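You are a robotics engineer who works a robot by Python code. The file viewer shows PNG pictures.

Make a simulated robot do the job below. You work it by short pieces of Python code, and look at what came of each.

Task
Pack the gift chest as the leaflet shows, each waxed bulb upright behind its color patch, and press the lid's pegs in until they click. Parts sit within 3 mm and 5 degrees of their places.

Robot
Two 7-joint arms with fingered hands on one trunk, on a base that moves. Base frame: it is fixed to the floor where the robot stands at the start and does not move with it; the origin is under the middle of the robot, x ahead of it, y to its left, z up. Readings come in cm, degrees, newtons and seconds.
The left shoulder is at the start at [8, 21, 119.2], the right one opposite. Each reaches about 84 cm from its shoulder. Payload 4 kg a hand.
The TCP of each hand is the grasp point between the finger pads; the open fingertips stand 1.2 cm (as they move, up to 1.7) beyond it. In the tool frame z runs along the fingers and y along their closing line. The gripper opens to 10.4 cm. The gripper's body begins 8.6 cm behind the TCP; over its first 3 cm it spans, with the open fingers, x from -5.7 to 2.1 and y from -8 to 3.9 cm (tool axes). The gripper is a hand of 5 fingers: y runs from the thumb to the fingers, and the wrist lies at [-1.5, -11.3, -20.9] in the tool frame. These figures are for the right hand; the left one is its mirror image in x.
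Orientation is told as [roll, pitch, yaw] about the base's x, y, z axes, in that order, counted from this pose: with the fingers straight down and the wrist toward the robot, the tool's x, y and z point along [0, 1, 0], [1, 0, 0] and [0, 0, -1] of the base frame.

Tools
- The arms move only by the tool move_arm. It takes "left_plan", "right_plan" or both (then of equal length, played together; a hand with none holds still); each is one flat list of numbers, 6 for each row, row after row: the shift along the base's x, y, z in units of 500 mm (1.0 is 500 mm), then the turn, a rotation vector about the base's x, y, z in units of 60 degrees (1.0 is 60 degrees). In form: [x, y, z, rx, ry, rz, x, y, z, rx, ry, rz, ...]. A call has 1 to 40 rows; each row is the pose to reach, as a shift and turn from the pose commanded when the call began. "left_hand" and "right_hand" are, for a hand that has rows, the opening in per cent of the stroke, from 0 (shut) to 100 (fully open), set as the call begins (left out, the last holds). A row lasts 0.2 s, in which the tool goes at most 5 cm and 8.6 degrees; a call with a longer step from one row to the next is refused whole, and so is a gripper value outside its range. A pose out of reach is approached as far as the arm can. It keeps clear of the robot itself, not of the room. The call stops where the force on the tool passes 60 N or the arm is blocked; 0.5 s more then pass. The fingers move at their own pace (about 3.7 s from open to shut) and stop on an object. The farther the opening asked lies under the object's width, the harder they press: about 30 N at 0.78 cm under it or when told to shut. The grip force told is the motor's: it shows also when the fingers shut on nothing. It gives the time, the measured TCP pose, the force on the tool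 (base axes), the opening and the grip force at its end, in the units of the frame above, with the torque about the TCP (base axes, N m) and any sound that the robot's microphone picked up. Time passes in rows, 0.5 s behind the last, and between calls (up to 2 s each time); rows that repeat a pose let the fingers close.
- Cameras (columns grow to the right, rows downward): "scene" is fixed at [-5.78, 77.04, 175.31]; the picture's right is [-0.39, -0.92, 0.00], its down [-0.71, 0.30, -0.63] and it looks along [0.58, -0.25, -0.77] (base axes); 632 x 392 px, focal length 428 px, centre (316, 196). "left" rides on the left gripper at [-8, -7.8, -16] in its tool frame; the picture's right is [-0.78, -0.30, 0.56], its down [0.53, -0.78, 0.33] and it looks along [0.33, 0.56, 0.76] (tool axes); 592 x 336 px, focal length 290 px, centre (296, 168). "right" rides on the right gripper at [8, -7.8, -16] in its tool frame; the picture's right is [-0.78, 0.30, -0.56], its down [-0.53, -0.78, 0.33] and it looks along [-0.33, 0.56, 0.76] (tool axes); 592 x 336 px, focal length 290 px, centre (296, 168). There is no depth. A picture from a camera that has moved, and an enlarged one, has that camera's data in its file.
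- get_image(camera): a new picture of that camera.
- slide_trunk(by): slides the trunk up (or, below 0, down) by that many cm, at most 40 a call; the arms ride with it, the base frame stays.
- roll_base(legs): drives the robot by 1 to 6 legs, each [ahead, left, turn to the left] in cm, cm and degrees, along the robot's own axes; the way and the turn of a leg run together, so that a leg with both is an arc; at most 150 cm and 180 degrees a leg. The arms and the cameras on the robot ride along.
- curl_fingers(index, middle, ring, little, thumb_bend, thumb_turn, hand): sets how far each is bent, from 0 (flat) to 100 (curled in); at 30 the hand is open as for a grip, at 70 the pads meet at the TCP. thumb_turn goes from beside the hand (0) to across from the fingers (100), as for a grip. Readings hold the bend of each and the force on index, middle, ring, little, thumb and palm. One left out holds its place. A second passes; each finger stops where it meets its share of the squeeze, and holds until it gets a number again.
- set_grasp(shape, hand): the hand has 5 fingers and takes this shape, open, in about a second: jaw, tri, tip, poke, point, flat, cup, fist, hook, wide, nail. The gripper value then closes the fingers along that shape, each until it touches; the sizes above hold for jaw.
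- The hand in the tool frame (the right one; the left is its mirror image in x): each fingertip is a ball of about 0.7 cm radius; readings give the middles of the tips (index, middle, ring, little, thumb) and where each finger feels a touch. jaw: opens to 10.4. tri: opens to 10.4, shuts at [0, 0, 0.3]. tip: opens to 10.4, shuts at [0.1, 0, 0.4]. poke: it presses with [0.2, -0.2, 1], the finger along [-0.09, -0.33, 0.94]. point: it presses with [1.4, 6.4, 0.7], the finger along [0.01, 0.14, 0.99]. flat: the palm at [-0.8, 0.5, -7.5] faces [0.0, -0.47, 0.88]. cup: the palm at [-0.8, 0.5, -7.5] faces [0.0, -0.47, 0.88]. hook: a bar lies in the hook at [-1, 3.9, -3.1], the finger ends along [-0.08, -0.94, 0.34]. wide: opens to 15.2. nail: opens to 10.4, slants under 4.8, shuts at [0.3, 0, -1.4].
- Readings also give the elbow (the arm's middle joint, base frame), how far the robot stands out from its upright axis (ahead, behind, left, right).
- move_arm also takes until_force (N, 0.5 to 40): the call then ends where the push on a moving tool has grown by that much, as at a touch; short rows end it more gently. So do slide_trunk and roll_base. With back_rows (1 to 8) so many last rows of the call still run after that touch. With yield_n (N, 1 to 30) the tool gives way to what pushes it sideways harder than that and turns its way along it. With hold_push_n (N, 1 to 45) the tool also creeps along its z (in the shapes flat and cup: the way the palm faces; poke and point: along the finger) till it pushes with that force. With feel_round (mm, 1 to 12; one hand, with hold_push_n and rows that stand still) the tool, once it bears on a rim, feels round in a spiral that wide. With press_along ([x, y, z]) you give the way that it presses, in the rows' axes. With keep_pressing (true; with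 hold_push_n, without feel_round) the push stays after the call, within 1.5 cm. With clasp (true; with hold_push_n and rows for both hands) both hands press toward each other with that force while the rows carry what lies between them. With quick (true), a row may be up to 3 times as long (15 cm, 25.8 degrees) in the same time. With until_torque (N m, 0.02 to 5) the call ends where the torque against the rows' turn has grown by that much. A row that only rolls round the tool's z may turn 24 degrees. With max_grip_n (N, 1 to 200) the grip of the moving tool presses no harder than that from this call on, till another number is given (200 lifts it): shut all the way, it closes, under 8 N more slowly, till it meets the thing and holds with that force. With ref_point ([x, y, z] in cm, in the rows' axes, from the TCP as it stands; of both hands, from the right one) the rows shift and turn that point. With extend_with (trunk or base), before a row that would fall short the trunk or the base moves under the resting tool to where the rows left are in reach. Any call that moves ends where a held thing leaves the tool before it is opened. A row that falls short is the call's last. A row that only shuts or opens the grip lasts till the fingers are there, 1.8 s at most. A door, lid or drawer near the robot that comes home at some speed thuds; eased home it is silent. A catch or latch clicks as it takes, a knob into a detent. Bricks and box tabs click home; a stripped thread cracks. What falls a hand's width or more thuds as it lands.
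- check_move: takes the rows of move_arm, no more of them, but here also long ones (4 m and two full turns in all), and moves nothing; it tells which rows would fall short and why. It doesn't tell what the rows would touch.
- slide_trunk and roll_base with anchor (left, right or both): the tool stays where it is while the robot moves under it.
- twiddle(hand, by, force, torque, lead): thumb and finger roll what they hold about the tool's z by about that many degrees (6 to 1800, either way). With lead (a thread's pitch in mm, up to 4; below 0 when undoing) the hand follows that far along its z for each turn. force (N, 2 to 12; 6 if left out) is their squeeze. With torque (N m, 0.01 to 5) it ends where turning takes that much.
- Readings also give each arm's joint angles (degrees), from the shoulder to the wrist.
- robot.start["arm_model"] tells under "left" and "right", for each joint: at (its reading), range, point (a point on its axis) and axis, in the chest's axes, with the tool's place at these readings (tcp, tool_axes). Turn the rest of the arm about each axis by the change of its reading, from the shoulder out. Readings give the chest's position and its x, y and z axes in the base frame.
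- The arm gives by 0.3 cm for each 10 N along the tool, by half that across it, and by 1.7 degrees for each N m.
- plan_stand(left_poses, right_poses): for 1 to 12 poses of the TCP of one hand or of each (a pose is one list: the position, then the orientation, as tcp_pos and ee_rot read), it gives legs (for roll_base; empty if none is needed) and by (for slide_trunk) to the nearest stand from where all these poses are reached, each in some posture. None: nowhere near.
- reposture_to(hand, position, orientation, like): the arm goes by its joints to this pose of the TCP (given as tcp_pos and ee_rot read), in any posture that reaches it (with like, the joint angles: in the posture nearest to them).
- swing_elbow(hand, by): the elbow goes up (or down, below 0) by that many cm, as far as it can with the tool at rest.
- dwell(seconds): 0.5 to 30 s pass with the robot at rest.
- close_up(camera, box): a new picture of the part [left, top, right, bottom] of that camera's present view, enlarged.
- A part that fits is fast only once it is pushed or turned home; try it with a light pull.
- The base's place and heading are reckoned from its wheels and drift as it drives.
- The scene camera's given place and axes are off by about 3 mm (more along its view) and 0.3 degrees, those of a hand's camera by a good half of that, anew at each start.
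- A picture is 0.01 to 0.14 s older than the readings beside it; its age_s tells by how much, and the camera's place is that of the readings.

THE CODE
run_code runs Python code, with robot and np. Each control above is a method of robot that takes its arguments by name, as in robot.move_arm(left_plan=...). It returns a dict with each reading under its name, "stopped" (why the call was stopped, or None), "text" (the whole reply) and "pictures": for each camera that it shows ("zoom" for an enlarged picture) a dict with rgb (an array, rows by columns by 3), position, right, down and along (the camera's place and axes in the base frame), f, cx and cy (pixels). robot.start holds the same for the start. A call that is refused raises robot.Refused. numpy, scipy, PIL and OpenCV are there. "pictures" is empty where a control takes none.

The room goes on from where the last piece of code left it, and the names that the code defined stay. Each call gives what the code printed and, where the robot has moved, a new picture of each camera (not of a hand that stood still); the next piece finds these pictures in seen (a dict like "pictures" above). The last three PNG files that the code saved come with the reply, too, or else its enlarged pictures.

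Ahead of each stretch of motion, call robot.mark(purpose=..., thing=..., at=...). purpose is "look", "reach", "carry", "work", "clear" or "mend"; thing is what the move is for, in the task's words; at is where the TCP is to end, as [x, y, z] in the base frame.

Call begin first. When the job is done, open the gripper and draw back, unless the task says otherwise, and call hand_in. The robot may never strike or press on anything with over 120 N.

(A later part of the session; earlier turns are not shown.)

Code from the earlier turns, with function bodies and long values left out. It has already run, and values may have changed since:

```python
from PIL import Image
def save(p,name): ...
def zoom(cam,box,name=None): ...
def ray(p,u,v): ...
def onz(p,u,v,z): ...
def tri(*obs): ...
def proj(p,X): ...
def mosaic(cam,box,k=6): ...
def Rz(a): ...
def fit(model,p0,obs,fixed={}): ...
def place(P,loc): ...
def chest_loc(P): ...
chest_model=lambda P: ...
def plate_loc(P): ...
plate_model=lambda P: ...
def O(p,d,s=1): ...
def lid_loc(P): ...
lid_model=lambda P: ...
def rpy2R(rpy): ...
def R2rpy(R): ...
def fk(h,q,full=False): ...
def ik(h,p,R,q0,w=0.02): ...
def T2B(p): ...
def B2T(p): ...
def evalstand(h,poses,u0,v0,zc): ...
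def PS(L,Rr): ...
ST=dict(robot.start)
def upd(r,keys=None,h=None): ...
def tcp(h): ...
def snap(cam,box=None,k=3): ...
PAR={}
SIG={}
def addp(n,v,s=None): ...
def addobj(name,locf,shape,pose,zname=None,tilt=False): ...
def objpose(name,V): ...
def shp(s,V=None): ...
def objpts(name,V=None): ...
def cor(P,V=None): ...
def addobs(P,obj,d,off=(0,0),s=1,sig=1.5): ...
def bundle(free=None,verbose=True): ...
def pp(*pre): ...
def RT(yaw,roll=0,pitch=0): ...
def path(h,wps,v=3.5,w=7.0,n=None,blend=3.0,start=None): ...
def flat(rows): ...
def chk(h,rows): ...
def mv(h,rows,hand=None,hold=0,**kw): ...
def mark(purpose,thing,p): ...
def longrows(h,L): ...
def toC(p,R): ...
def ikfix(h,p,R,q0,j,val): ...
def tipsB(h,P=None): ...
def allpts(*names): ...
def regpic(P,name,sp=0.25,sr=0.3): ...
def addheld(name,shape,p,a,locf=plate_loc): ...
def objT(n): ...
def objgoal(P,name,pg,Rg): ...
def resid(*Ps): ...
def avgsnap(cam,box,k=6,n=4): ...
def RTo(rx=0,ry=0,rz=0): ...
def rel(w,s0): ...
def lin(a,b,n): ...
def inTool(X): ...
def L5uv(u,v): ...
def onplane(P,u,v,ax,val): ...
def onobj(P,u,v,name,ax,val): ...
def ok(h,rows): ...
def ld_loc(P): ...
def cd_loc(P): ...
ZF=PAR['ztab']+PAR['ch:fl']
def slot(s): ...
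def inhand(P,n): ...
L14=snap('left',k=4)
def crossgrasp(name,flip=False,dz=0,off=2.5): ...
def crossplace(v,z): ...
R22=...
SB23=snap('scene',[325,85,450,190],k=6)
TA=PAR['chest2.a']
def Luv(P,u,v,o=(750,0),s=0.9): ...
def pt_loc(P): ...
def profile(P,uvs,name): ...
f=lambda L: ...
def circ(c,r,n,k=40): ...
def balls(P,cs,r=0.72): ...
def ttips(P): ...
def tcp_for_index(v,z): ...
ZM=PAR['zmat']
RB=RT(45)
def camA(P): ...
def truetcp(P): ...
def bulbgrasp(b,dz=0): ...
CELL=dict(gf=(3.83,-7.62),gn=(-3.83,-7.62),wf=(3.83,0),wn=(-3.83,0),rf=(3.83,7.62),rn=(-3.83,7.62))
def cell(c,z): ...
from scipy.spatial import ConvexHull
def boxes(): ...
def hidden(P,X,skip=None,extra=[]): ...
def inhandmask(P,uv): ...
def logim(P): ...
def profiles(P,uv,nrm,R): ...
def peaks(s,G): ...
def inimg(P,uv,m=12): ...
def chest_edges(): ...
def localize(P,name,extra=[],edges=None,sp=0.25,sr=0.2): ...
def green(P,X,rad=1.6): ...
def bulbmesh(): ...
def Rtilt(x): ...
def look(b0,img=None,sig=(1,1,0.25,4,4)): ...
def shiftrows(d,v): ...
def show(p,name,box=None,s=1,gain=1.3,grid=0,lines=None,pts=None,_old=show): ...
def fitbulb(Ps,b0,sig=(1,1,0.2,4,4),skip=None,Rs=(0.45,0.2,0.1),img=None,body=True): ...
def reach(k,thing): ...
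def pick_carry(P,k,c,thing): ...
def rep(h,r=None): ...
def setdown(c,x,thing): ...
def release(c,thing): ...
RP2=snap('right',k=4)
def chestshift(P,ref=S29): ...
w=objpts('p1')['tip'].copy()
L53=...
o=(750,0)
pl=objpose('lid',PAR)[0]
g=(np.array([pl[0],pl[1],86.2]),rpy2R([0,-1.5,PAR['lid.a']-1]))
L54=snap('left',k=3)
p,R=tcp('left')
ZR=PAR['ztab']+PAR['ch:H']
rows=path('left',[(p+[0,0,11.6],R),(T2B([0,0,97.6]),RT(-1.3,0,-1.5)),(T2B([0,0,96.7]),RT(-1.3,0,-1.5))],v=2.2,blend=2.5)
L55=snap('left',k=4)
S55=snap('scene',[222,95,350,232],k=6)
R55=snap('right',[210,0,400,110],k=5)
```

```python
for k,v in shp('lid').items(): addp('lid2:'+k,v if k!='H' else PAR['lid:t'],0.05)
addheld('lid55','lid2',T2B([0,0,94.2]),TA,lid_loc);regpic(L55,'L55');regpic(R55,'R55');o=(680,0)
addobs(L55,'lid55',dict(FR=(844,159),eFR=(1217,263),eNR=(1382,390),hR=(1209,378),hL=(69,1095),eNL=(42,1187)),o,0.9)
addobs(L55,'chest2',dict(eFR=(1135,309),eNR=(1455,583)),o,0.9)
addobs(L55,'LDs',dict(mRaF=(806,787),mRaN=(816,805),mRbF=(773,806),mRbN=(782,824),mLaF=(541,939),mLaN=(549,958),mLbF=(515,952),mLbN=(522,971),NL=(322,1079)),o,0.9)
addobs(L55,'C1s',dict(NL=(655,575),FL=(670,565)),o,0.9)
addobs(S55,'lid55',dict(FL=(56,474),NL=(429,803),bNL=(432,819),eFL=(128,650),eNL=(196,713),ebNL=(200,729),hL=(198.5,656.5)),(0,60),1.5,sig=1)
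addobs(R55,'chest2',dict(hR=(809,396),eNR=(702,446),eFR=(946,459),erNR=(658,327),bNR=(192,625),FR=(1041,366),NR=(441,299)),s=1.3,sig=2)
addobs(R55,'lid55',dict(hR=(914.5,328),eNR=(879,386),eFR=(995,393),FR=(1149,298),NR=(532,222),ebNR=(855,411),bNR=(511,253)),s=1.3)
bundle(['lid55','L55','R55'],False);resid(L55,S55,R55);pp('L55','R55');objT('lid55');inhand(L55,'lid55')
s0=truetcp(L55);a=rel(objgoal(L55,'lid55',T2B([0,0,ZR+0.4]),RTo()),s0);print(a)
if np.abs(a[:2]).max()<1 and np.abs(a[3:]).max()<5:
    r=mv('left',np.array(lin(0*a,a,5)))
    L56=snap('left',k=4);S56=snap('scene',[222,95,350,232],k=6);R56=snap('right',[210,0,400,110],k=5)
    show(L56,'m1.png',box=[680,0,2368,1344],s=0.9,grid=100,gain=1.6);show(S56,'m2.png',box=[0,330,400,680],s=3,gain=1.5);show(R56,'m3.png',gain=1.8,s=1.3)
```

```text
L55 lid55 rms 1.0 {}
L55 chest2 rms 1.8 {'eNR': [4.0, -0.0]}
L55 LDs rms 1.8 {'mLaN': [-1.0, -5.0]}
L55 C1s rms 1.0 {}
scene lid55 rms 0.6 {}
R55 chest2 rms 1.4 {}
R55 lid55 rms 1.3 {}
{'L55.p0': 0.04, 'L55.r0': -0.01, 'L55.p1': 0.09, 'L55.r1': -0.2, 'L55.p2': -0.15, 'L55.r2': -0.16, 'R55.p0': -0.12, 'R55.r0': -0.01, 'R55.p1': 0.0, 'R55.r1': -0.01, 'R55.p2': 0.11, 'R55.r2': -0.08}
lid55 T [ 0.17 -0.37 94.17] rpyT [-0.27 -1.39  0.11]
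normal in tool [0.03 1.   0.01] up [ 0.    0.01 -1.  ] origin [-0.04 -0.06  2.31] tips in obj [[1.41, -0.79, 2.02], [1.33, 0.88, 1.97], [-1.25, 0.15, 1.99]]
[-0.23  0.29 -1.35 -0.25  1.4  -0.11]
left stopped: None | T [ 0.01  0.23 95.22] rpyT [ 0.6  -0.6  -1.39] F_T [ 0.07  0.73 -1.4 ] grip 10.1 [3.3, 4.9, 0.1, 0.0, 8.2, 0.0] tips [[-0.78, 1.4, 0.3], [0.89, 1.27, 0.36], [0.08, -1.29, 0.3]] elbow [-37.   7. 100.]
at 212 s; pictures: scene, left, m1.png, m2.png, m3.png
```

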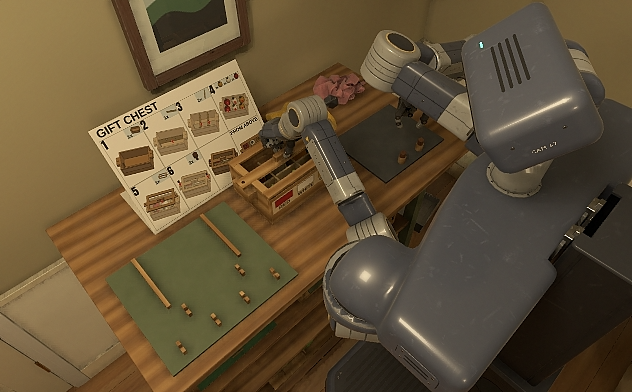

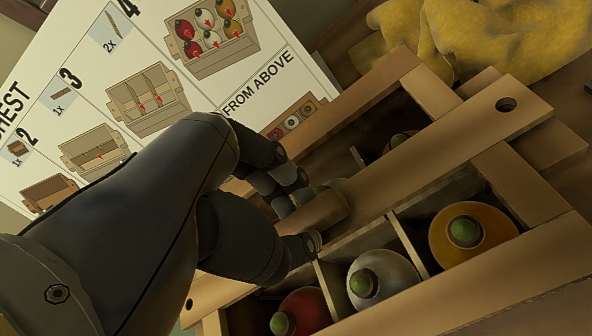

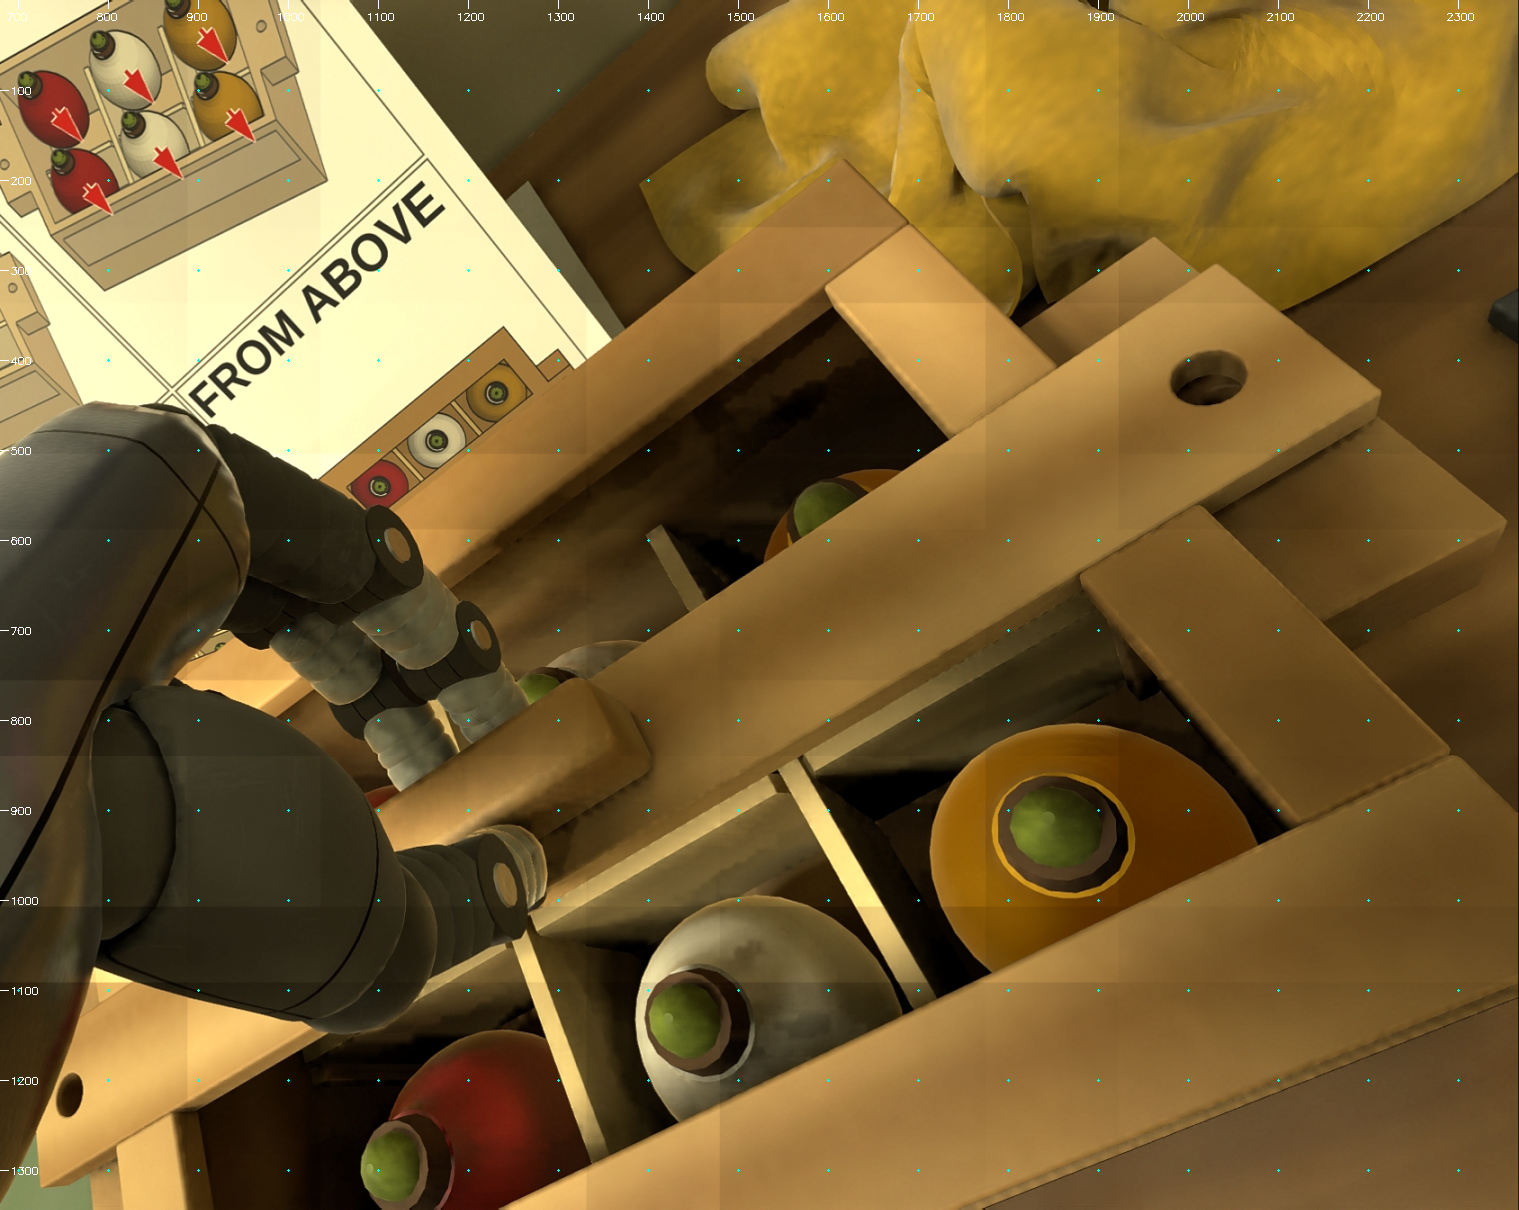

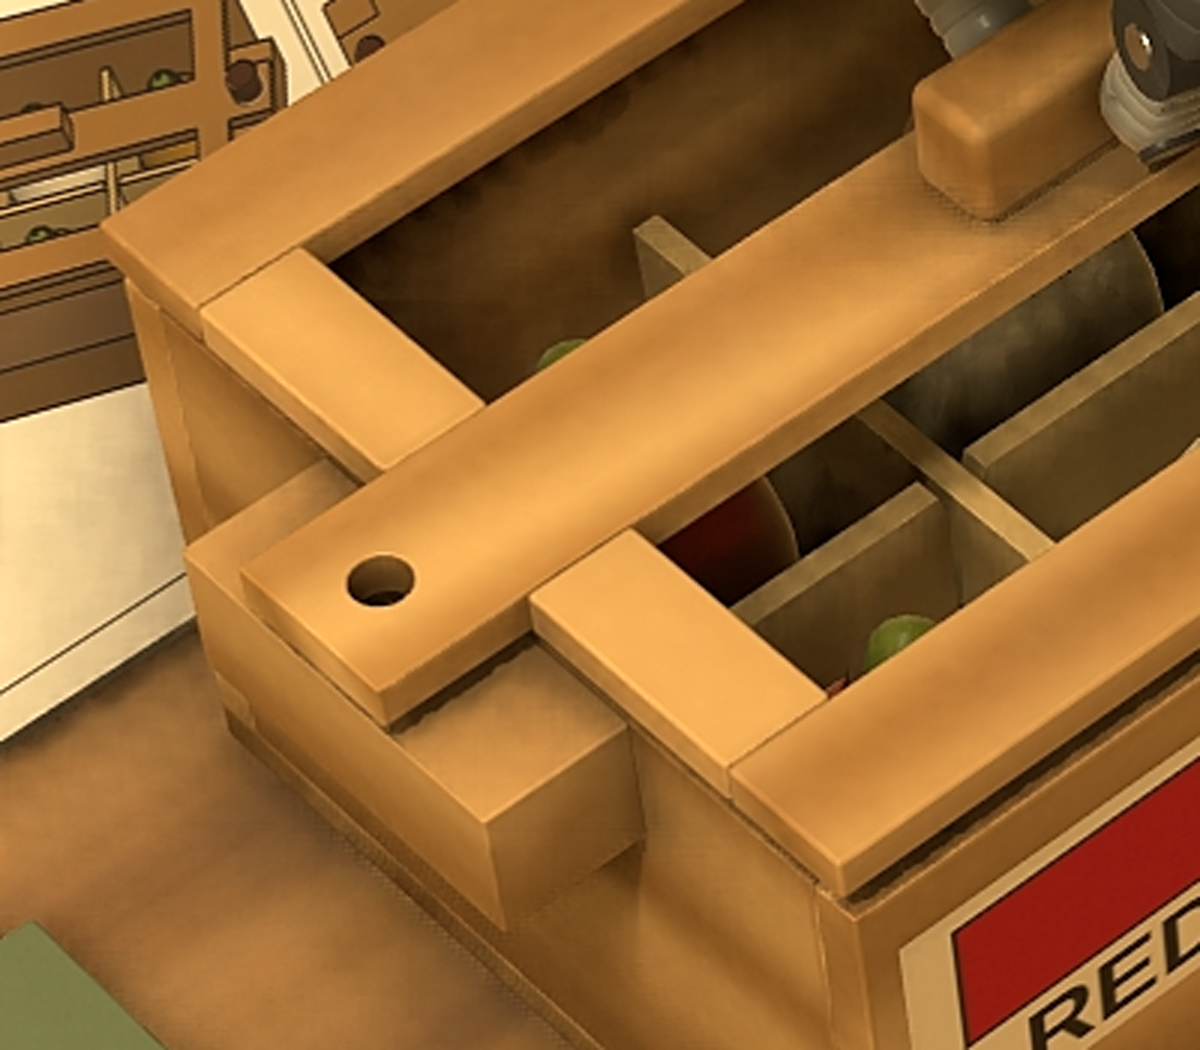

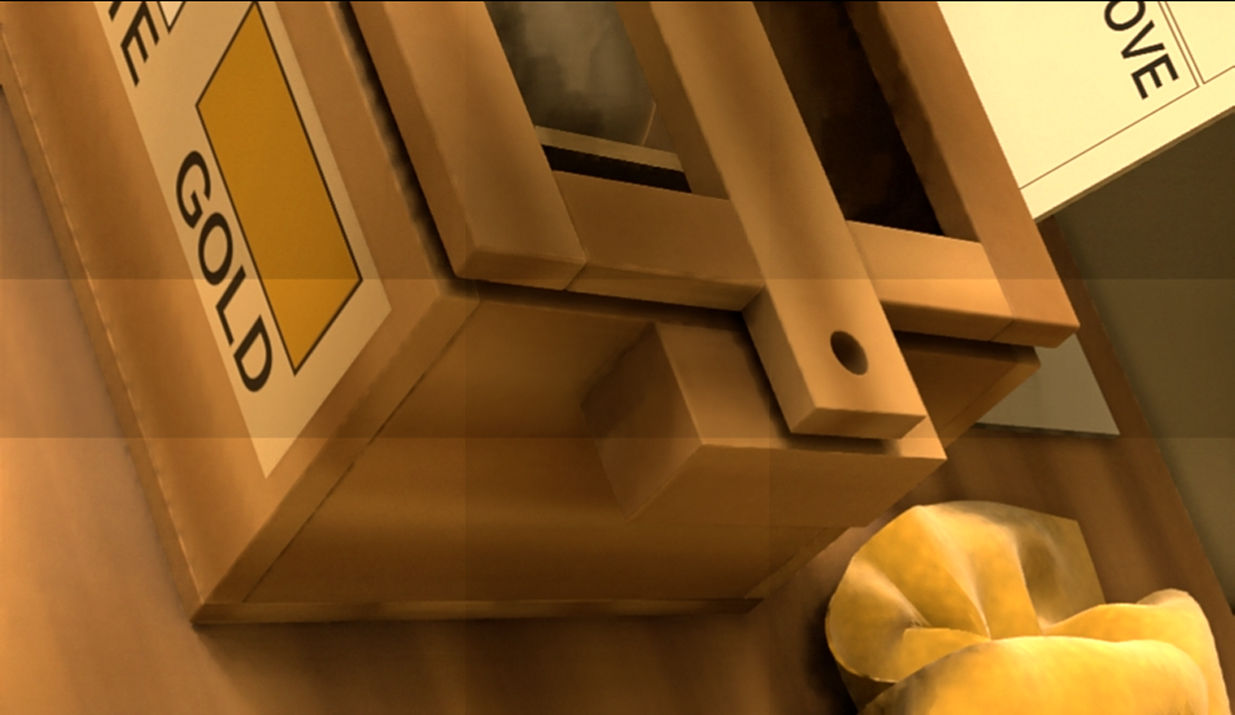

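```python
addheld('lid56','lid2',T2B([0,0,92.8]),TA,lid_loc);regpic(L56,'L56');regpic(R56,'R56');o=(680,0)
addobs(L56,'lid56',dict(FR=(843,158),eFR=(1216,263),eNR=(1381,390),hR=(1208.5,378),hL=(69,1095),eNL=(42,1187)),o,0.9)
addobs(L56,'chest2',dict(eFR=(1155,236),eNR=(1507,521)),o,0.9)
addobs(L56,'LDs',dict(mRaN=(813,773),mRbN=(778,792),mLaN=(538,933),mLbN=(510,948)),o,0.9,sig=2)
addobs(L56,'C1s',dict(NL=(646,536),FL=(661,525)),o,0.9)
addobs(S56,'lid56',dict(FL=(100,222),NL=(840,866),bNL=(845,898),eFL=(240,568),eNL=(379,692),ebNL=(386,727),hL=(380.5,580.5)),(0,330),3,sig=1)
RCH3=dict(eNR=(702,445),eFR=(946,458),erNR=(658,326),bNR=(192,624),FR=(1041,365),NR=(441,298))
addobs(R56,'chest2',RCH3,s=1.3,sig=2)
addobs(R56,'lid56',dict(hR=(849.5,352.5),eNR=(813,408),eFR=(927,416),FR=(1080,326),NR=(475,249),ebNR=(790,433),bNR=(456,276)),s=1.3)
bundle(['lid56','L56','R56'],False);resid(L56,S56,R56);objT('lid56')
def holes(n): q=objpts(n);c=objpts('chest2');print('hole offsets L',Rz(-TA)@(q['hL']-c['hL']),'R',Rz(-TA)@(q['hR']-c['hR']))
holes('lid56')
s0=truetcp(L56);a=rel(objgoal(L56,'lid56',T2B([0,0,ZR+0.25]),RTo()),s0);print(a)
rows=np.array([a,a,a+[0,0,-0.12,0,0,0],a+[0,0,-0.24,0,0,0],a+[0,0,-0.33,0,0,0]])
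r=mv('left',rows,until_force=2.5)
L57=snap('left',k=4);S57=snap('scene',[222,95,350,232],k=6);R57=snap('right',[210,0,400,110],k=5)
show(L57,'m1.png',box=[1560,130,2368,900],s=1.5,gain=1.8);show(S57,'m2.png',box=[0,330,400,680],s=3,gain=1.5);show(R57,'m3.png',gain=1.8,s=1.3)
```

```text
L56 lid56 rms 0.8 {}
L56 chest2 rms 1.7 {'eNR': [3.0, -1.0]}
L56 LDs rms 1.9 {}
L56 C1s rms 0.7 {}
scene lid56 rms 0.5 {}
R56 chest2 rms 1.6 {}
R56 lid56 rms 1.4 {}
lid56 T [ 0.11  0.15 92.83] rpyT [ 0.29 -0.28  0.15]
hole offsets L [0.08 0.13 1.26] R [0.14 0.16 1.12]
[-0.05 -0.16 -0.16 -0.37  0.16 -0.15]
left stopped: None | T [ 0.1   0.03 94.84] rpyT [ 0.3  -0.3  -1.49] F_T [ 0.81 -0.96  0.4 ] grip 9.6 [3.6, 5.1, 0.1, 0.1, 8.3, 0.0] tips [[-0.78, 1.4, 0.3], [0.89, 1.27, 0.36], [0.08, -1.29, 0.3]] elbow [-37.   7. 100.]
at 213 s; pictures: scene, left, m1.png, m2.png, m3.png
```

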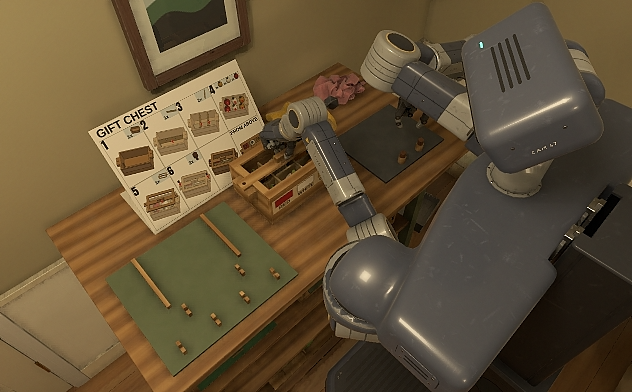

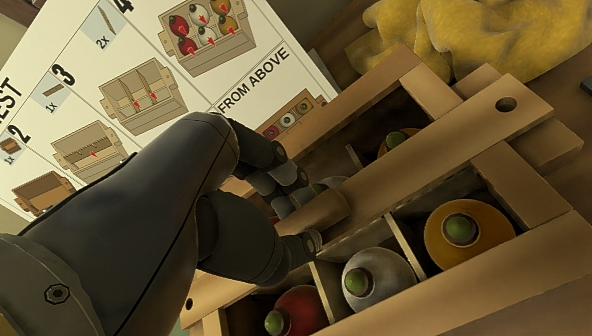

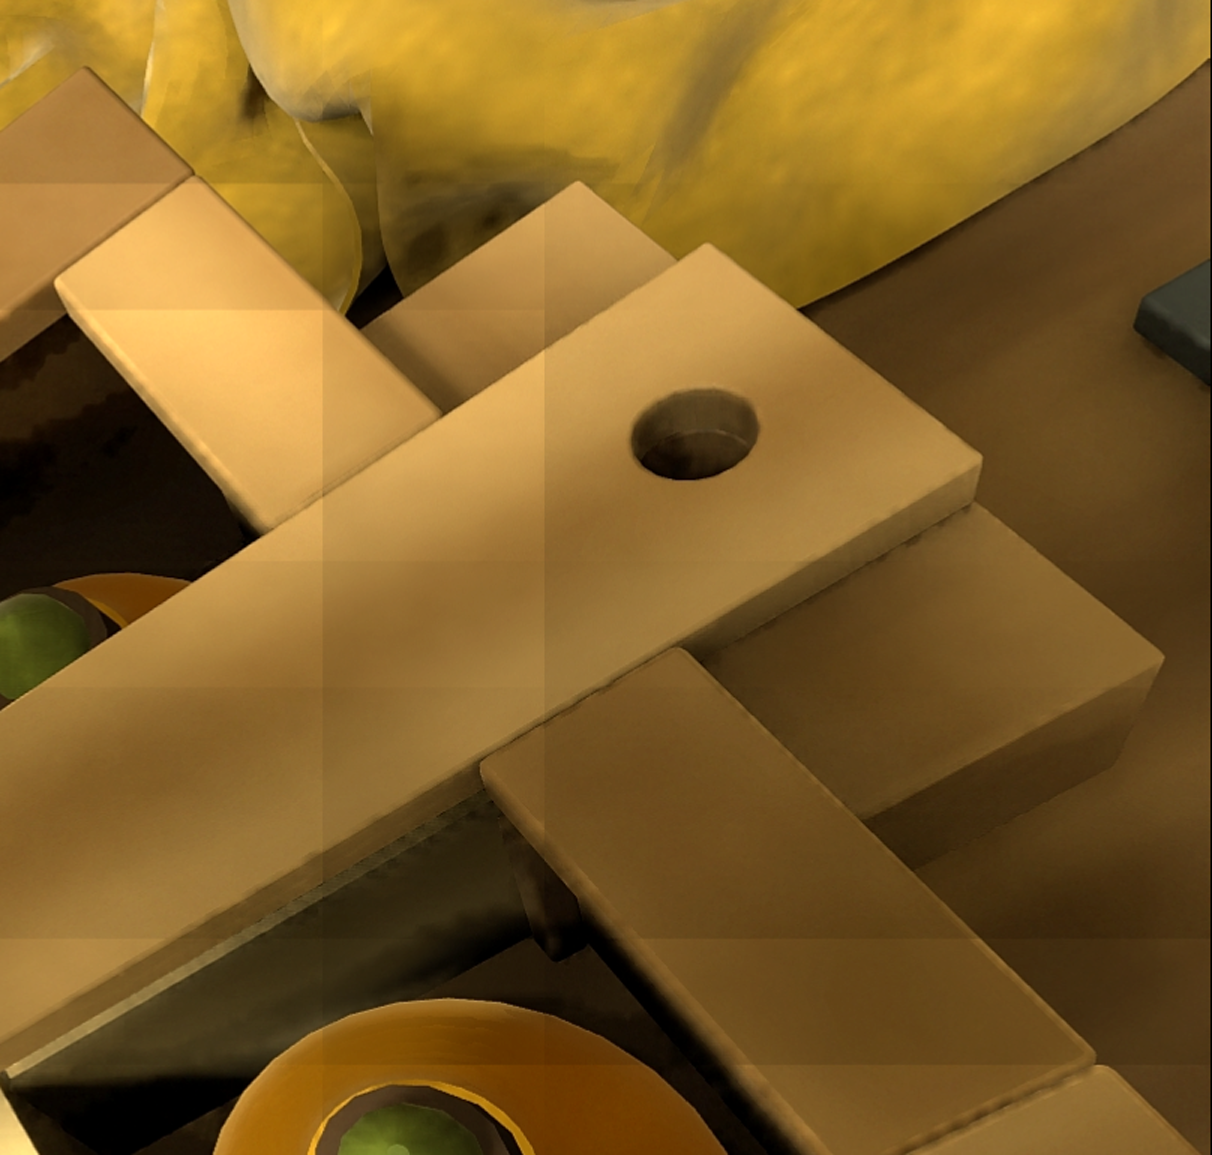

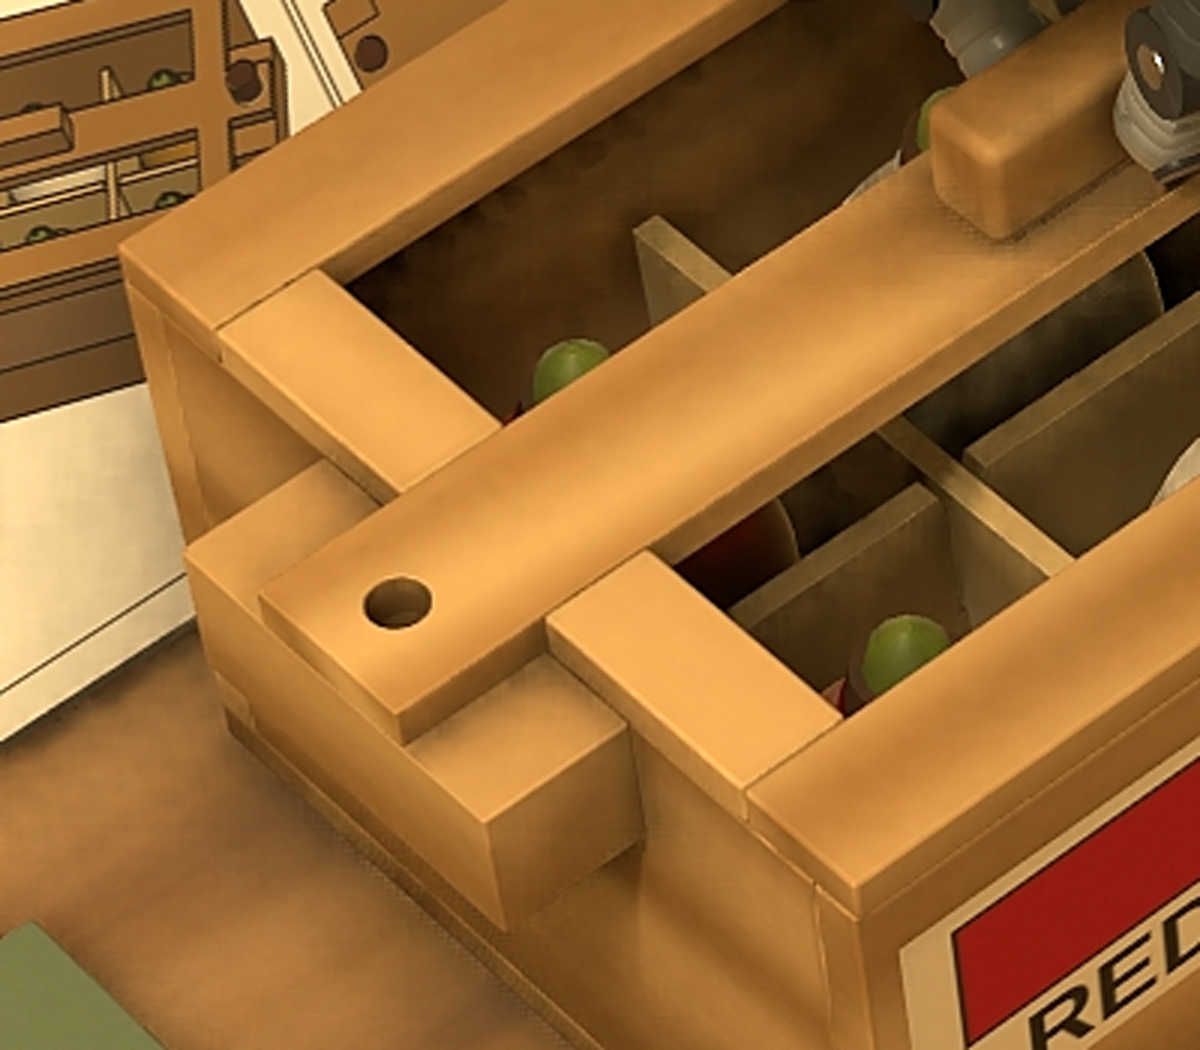

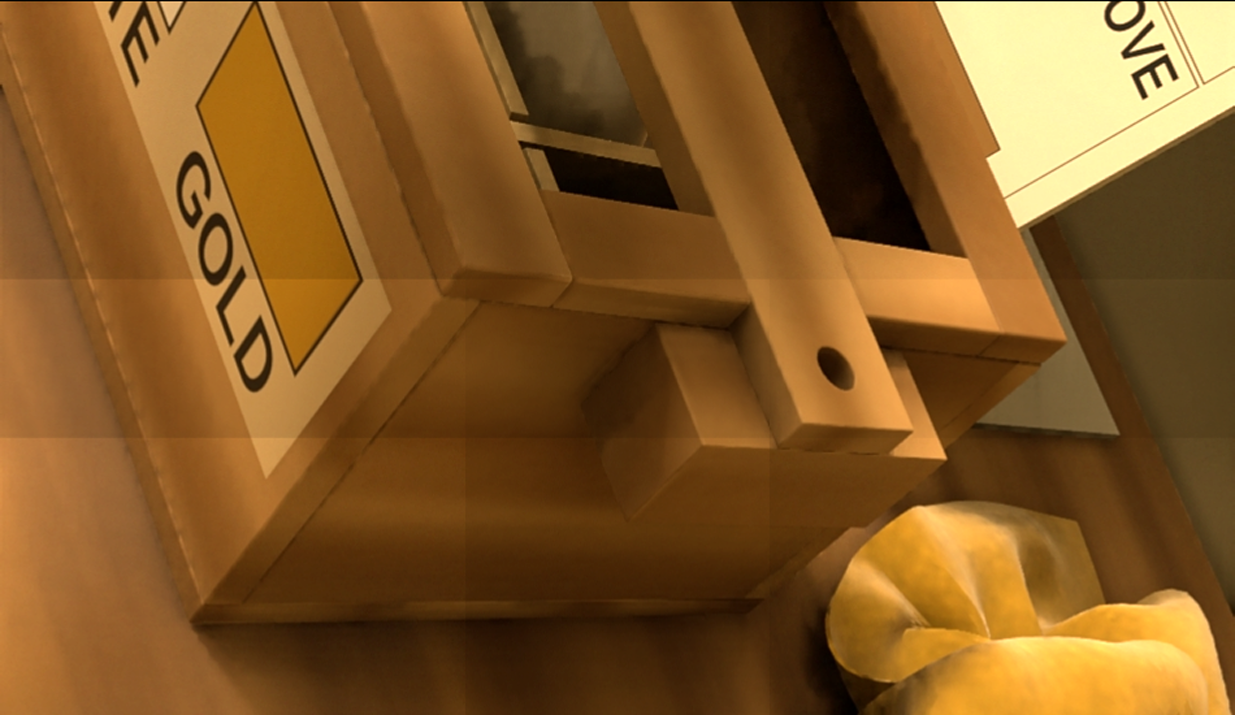

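```python
addheld('lid57','lid2',T2B([0,0,ZR]),TA,lid_loc);regpic(L57,'L57');regpic(R57,'R57');o=(1560,130)
SIG['lid57.z']=0.03;SIG['lid57.rx']=SIG['lid57.ry']=0.1
addobs(L57,'lid57',dict(FR=(85,66),eFR=(709,241),eNR=(983,456),hR=(695,434),ebNR=(974,502)),o,1.5)
addobs(L57,'chest2',dict(eFR=(579,180),eNR=(1166,657)),o,1.5)
addobs(S57,'lid57',dict(FL=(118,246),NL=(856,887),eFL=(258,593),eNL=(397,714),ebNL=(403,747),hL=(398,603)),(0,330),3,sig=1)
addobs(R57,'chest2',RCH3,s=1.3,sig=2)
addobs(R57,'lid57',dict(hR=(836,368.5),eNR=(800,423),eFR=(913,431),FR=(1066,342),NR=(462,267),ebNR=(777,448)),s=1.3)
bundle(['lid57','L57','R57'],False);resid(L57,S57,R57);objT('lid57');holes('lid57')
q=objpts('lid57');c=objpts('chest2')
if max(np.linalg.norm((q[k]-c[k])[:2]) for k in ('hL','hR'))<0.09:
    p,R=tcp('left');park=T2B([-8,33,99])
    rows=np.vstack([np.zeros((1,6)),path('left',[(p+[0,0,5.5],R),(park,RT(0))],v=3.2,blend=2)])
    if ok('left',rows):
        mark('clear','lid',park);r=mv('left',rows,hand=34)
        S58=snap('scene',[222,95,350,232],k=6);show(cor(S58),'m1.png',box=[0,100,768,800],s=1.5,pts=[q[k] for k in ('hL','hR','FL','FR','NL','NR')]);chestshift(S58,S57)
```

```text
L57 lid57 rms 0.9 {}
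L57 chest2 rms 1.0 {}
scene lid57 rms 0.6 {}
R57 chest2 rms 1.5 {}
R57 lid57 rms 1.0 {}
lid57 T [-0.03  0.   92.42] rpyT [-0.09 -0.02  0.07]
hole offsets L [-0.04 -0.01  0.75] R [-0.01  0.02  0.79]
left stopped: None | T [-8.1  33.07 99.  ] rpyT [ 0.1   0.   -0.19] F_T [-0.3   0.33  0.4 ] grip 0.1 [0.0, 0.0, 0.0, 0.1, 0.1, 0.1] tips [[-0.85, 2.44, 0.47], [0.8, 2.38, 0.44], [0.01, -2.64, 0.28]] elbow [-31.  16.  99.]
earL (np.int64(0), np.int64(0)) 0.47; RED (np.int64(0), np.int64(0)) 1.0; GOLD (np.int64(20), np.int64(-15)) 0.08;
at 217 s; pictures: scene, left, m1.png
```

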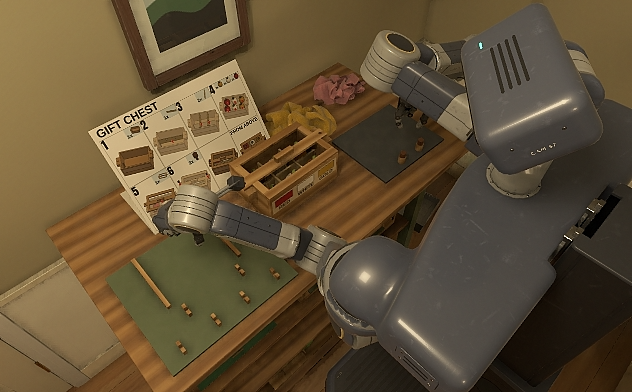

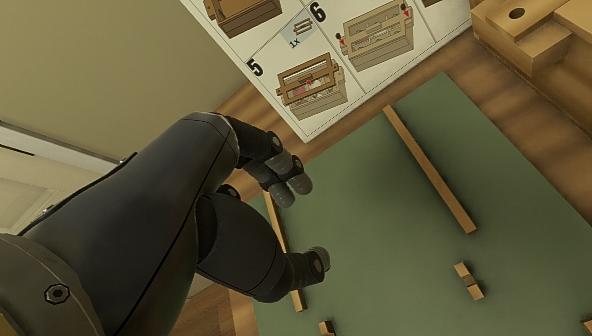

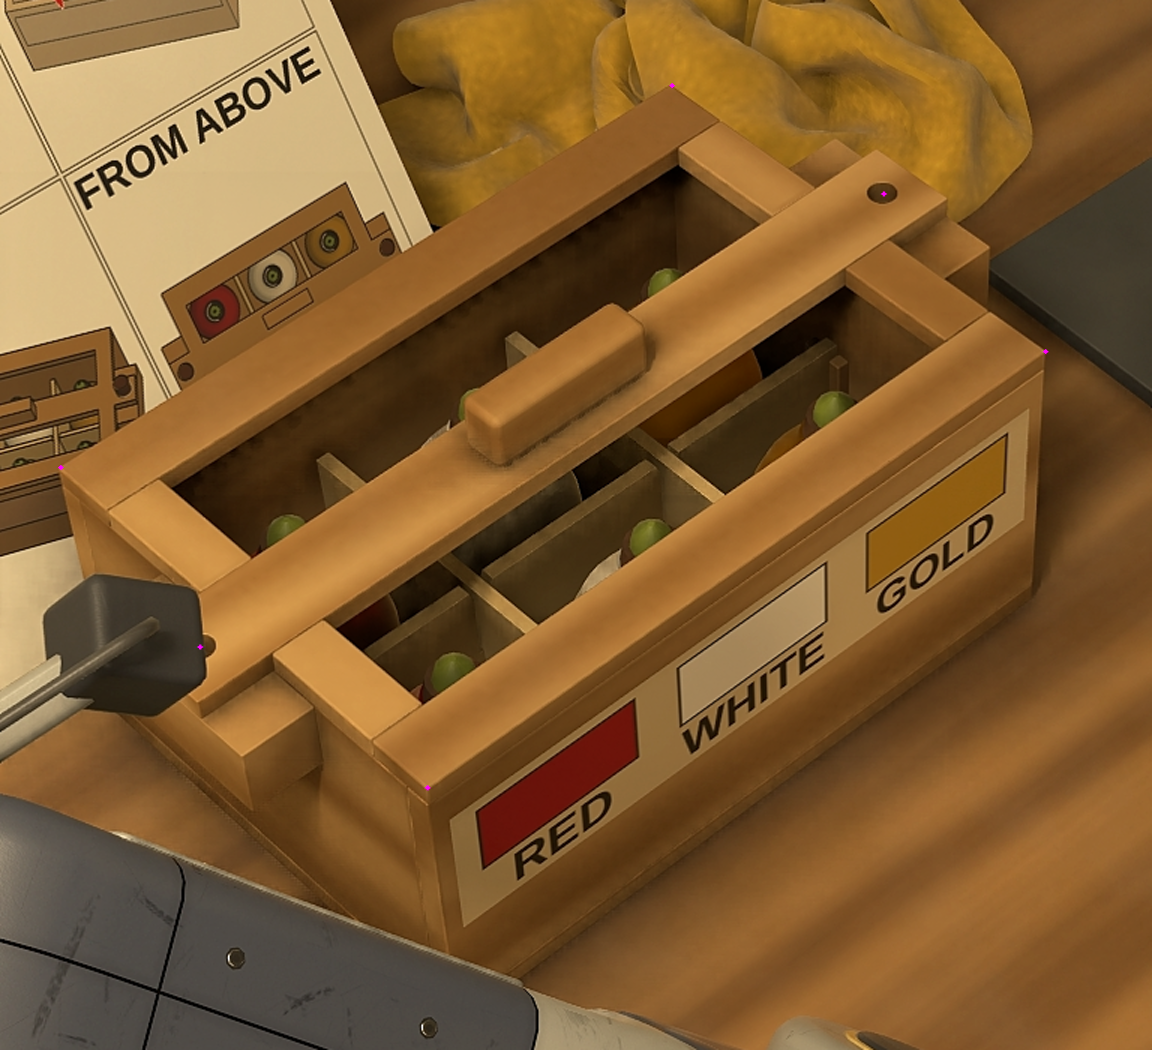

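```python
def ring(r,z,n=72): 
    a=np.linspace(0,2*np.pi,n,endpoint=False);return np.stack([r*np.cos(a),r*np.sin(a),np.full(n,z)],1)
PG=dict(r=0.9,h=1.6,sr=0.4,sl=2.1)
def pegparts():
    r,h,sr,sl=[PG[k] for k in ('r','h','sr','sl')]
    return np.vstack([ring(r,0.0),ring(r,h-0.15),ring(r-0.045,h-0.045),ring(r-0.15,h)]),np.vstack([ring(sr,0),ring(sr,-sl+0.1),ring(sr-0.1,-sl)])
def hull_lines(P,W):
    h=ConvexHull(proj(cor(P),W)).vertices;return list(zip(W[h],np.roll(W[h],-1,0)))
def tile(Ps,cs,name,lines,half=3.2,px=330,gain=1.9,pts=None):
    T_=[]
    for P in Ps:
        Q=cor(P);c=proj(Q,cs);k=Q['f']/((cs-Q['position'])@Q['along']);hw=int(half*k)
        box=[max(0,int(c[0]-hw)),max(0,int(c[1]-hw)),int(c[0]+hw),int(c[1]+hw)];print(P['cam'],'off',box[:2],'s',round(px/hw,4))
        show(Q,'/tmp/t.bmp',box=box,s=px/hw,gain=gain,lines=lines(P),pts=pts)
        t=np.array(Image.open('/tmp/t.bmp'));A=np.zeros((2*px,2*px,3),np.uint8);A[:min(2*px,t.shape[0]),:min(2*px,t.shape[1])]=t[:2*px,:2*px];T_.append(A)
    Image.fromarray(np.hstack(T_)).save(name)
top=objpts('p1')['tip']
def peggrasp(top,dz=0): return top+[0,0,-0.4+dz]+RB@np.array([0,0.1,0]),RB
mark('reach','peg',peggrasp(top)[0])
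r=mv('right',path('right',[peggrasp(top,2.5)],v=3))
R59=snap('right',[150,130,370,330],k=5)
hd_,sh_=pegparts();hold=np.vstack([ring(1.1,0),ring(1.1,ZM-(top[2]-1.6))])
tile([R59,SB23,L14],top-[0,0,1.6],'m1.png',lambda P:hull_lines(P,top-[0,0,1.6]+hd_)+hull_lines(P,top-[0,0,1.6]+hold),px=270)
```

```text
right stopped: None | T [-17.76 -29.99  88.61] rpyT [ 0.2   0.   45.01] F_T [-0.1   0.57  0.  ] grip 0.0 [0.0, 0.0, 0.1, 0.1, 0.0, 0.0] tips [[-0.07, 2.49, 0.39], [-0.89, -0.31, -4.73], [-0.04, -2.49, 0.28]] elbow [-20. -12. 122.]
right off [378, 307] s 1.2857
scene off [400, 363] s 4.1538
left off [1521, 0] s 2.8421
at 220 s; pictures: scene, right, m1.png
```

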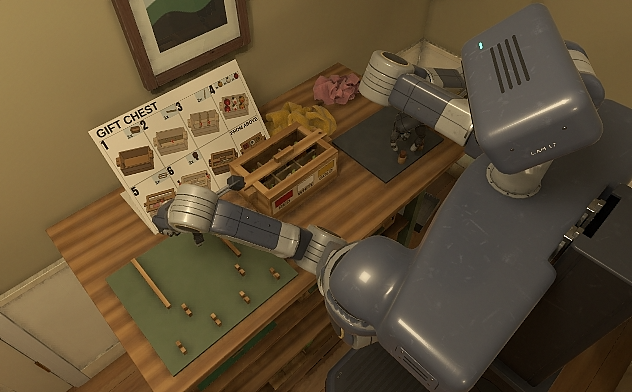

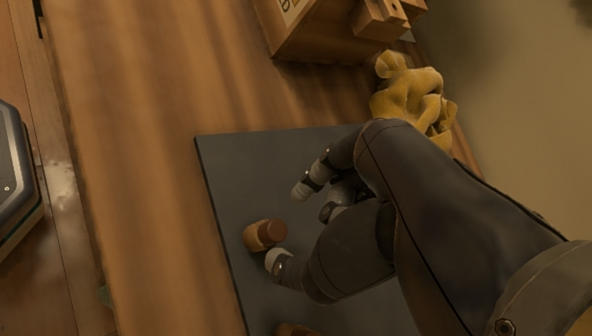

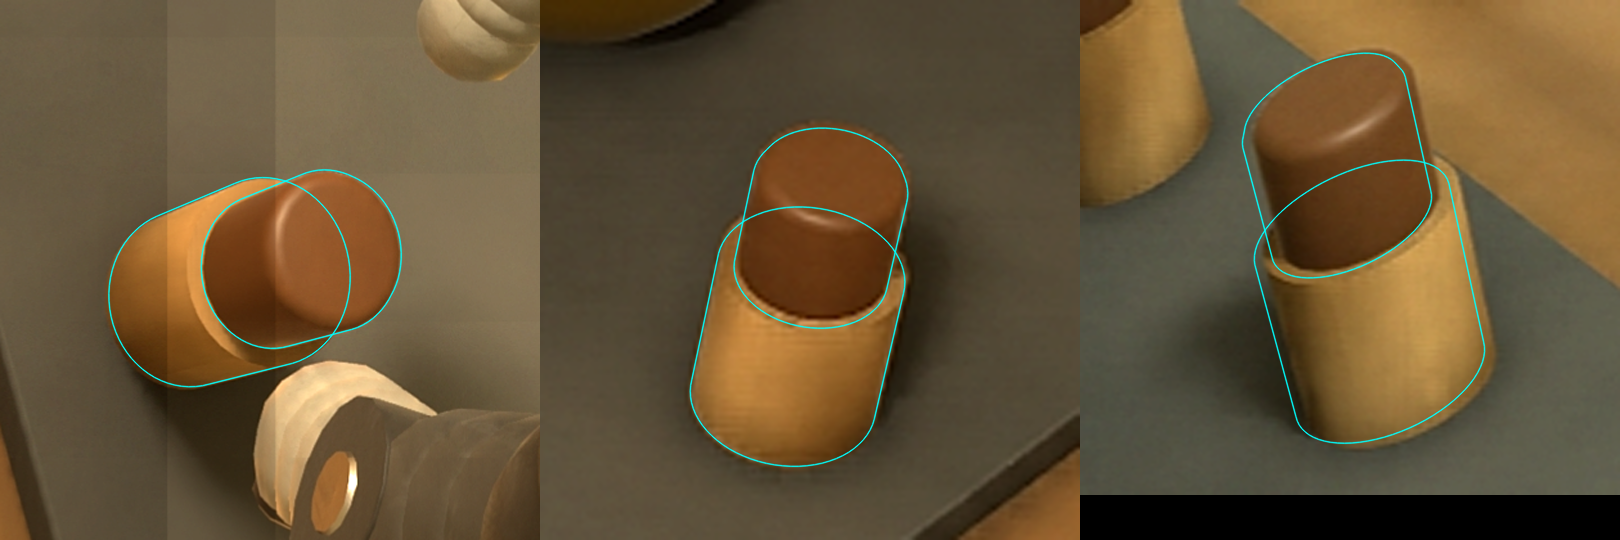

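```python
def peggrasp(top,dz=0): return top+[0,0,-0.25+dz]+RB@np.array([0,0.1,0]),RB
r=mv('right',path('right',[peggrasp(top)],v=1.3,start=truetcp(R59)))
r=mv('right',np.zeros((1,6)),hand=0,max_grip_n=11)
t=np.array(ST['right_fingertips']);assert 2.4<t[0,1]-t[4,1]<3.4 and abs(t[0,0]-t[4,0])<0.5
HL=objpts('lid57');HC=objpts('chest2');ZL=ZR+PAR['lid:t']
def over(hole,gap): c=HC[hole].copy();c[2]=ZL+gap+PG['sl']+PG['h'];return peggrasp(c)
p,R=tcp('right')
rows=path('right',[(p+[0,0,13],RB),over('hR',2.5),over('hR',0.8)],v=2.2,blend=3)
if ok('right',np.vstack([rows,rows[-1]+[0,0,-3.2,0,0,0]])):
    mark('carry','peg',over('hR',-2.1)[0]);r=mv('right',rows)
    R60=snap('right',[0,0,400,336],k=5);S60=snap('scene',[270,90,375,155],k=6)
    show(cor(R60),'m2.png',box=[100,400,1700,1680],s=0.8,gain=1.5,pts=[HL[k] for k in ('hR','eNR','eFR','NR','FR')]+[HC['eNR']])
    tile([R60,S60],HC['hR']+[0,0,3],'m1.png',lambda P:[],px=380)
```

```text
right stopped: None | T [-17.36 -30.01  86.48] rpyT [-0.2  -0.4  45.01] F_T [ 0.54  0.01 -0.3 ] grip 0.1 [0.0, 0.0, 0.1, 0.0, 0.1, 0.0] tips [[-0.07, 2.49, 0.39], [-0.89, -0.31, -4.73], [-0.04, -2.49, 0.28]] elbow [-20. -13. 122.]
right stopped: None | T [-17.37 -30.02  86.49] rpyT [-0.3  -0.4  45.01] F_T [0.17 0.15 0.8 ] grip 11.0 [9.6, 0.1, 0.1, 0.1, 9.8, 0.0] tips [[0.22, 1.1, 0.44], [-0.84, -0.28, -5.28], [0.02, -1.54, 0.27]] elbow [-21. -13. 121.]
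    {'left_mean force': [0.07, -0.1, -0.23], 'right_mean force': [-0.08, -0.17, 0.16]}
right stopped: None | T [  0.06 -13.35  97.39] rpyT [ 0.1   0.   45.21] F_T [ 0.01  0.85 -0.6 ] grip 10.5 [10.3, 0.0, 0.0, 0.0, 10.4, 0.1] tips [[0.15, 1.07, 0.35], [-0.78, -0.21, -5.89], [0.02, -1.54, 0.27]] elbow [-26.  -0. 127.]
right off [1164, 919] s 1.6964
scene off [232, 154] s 5.5072
at 227 s; pictures: scene, right, m2.png, m1.png
```

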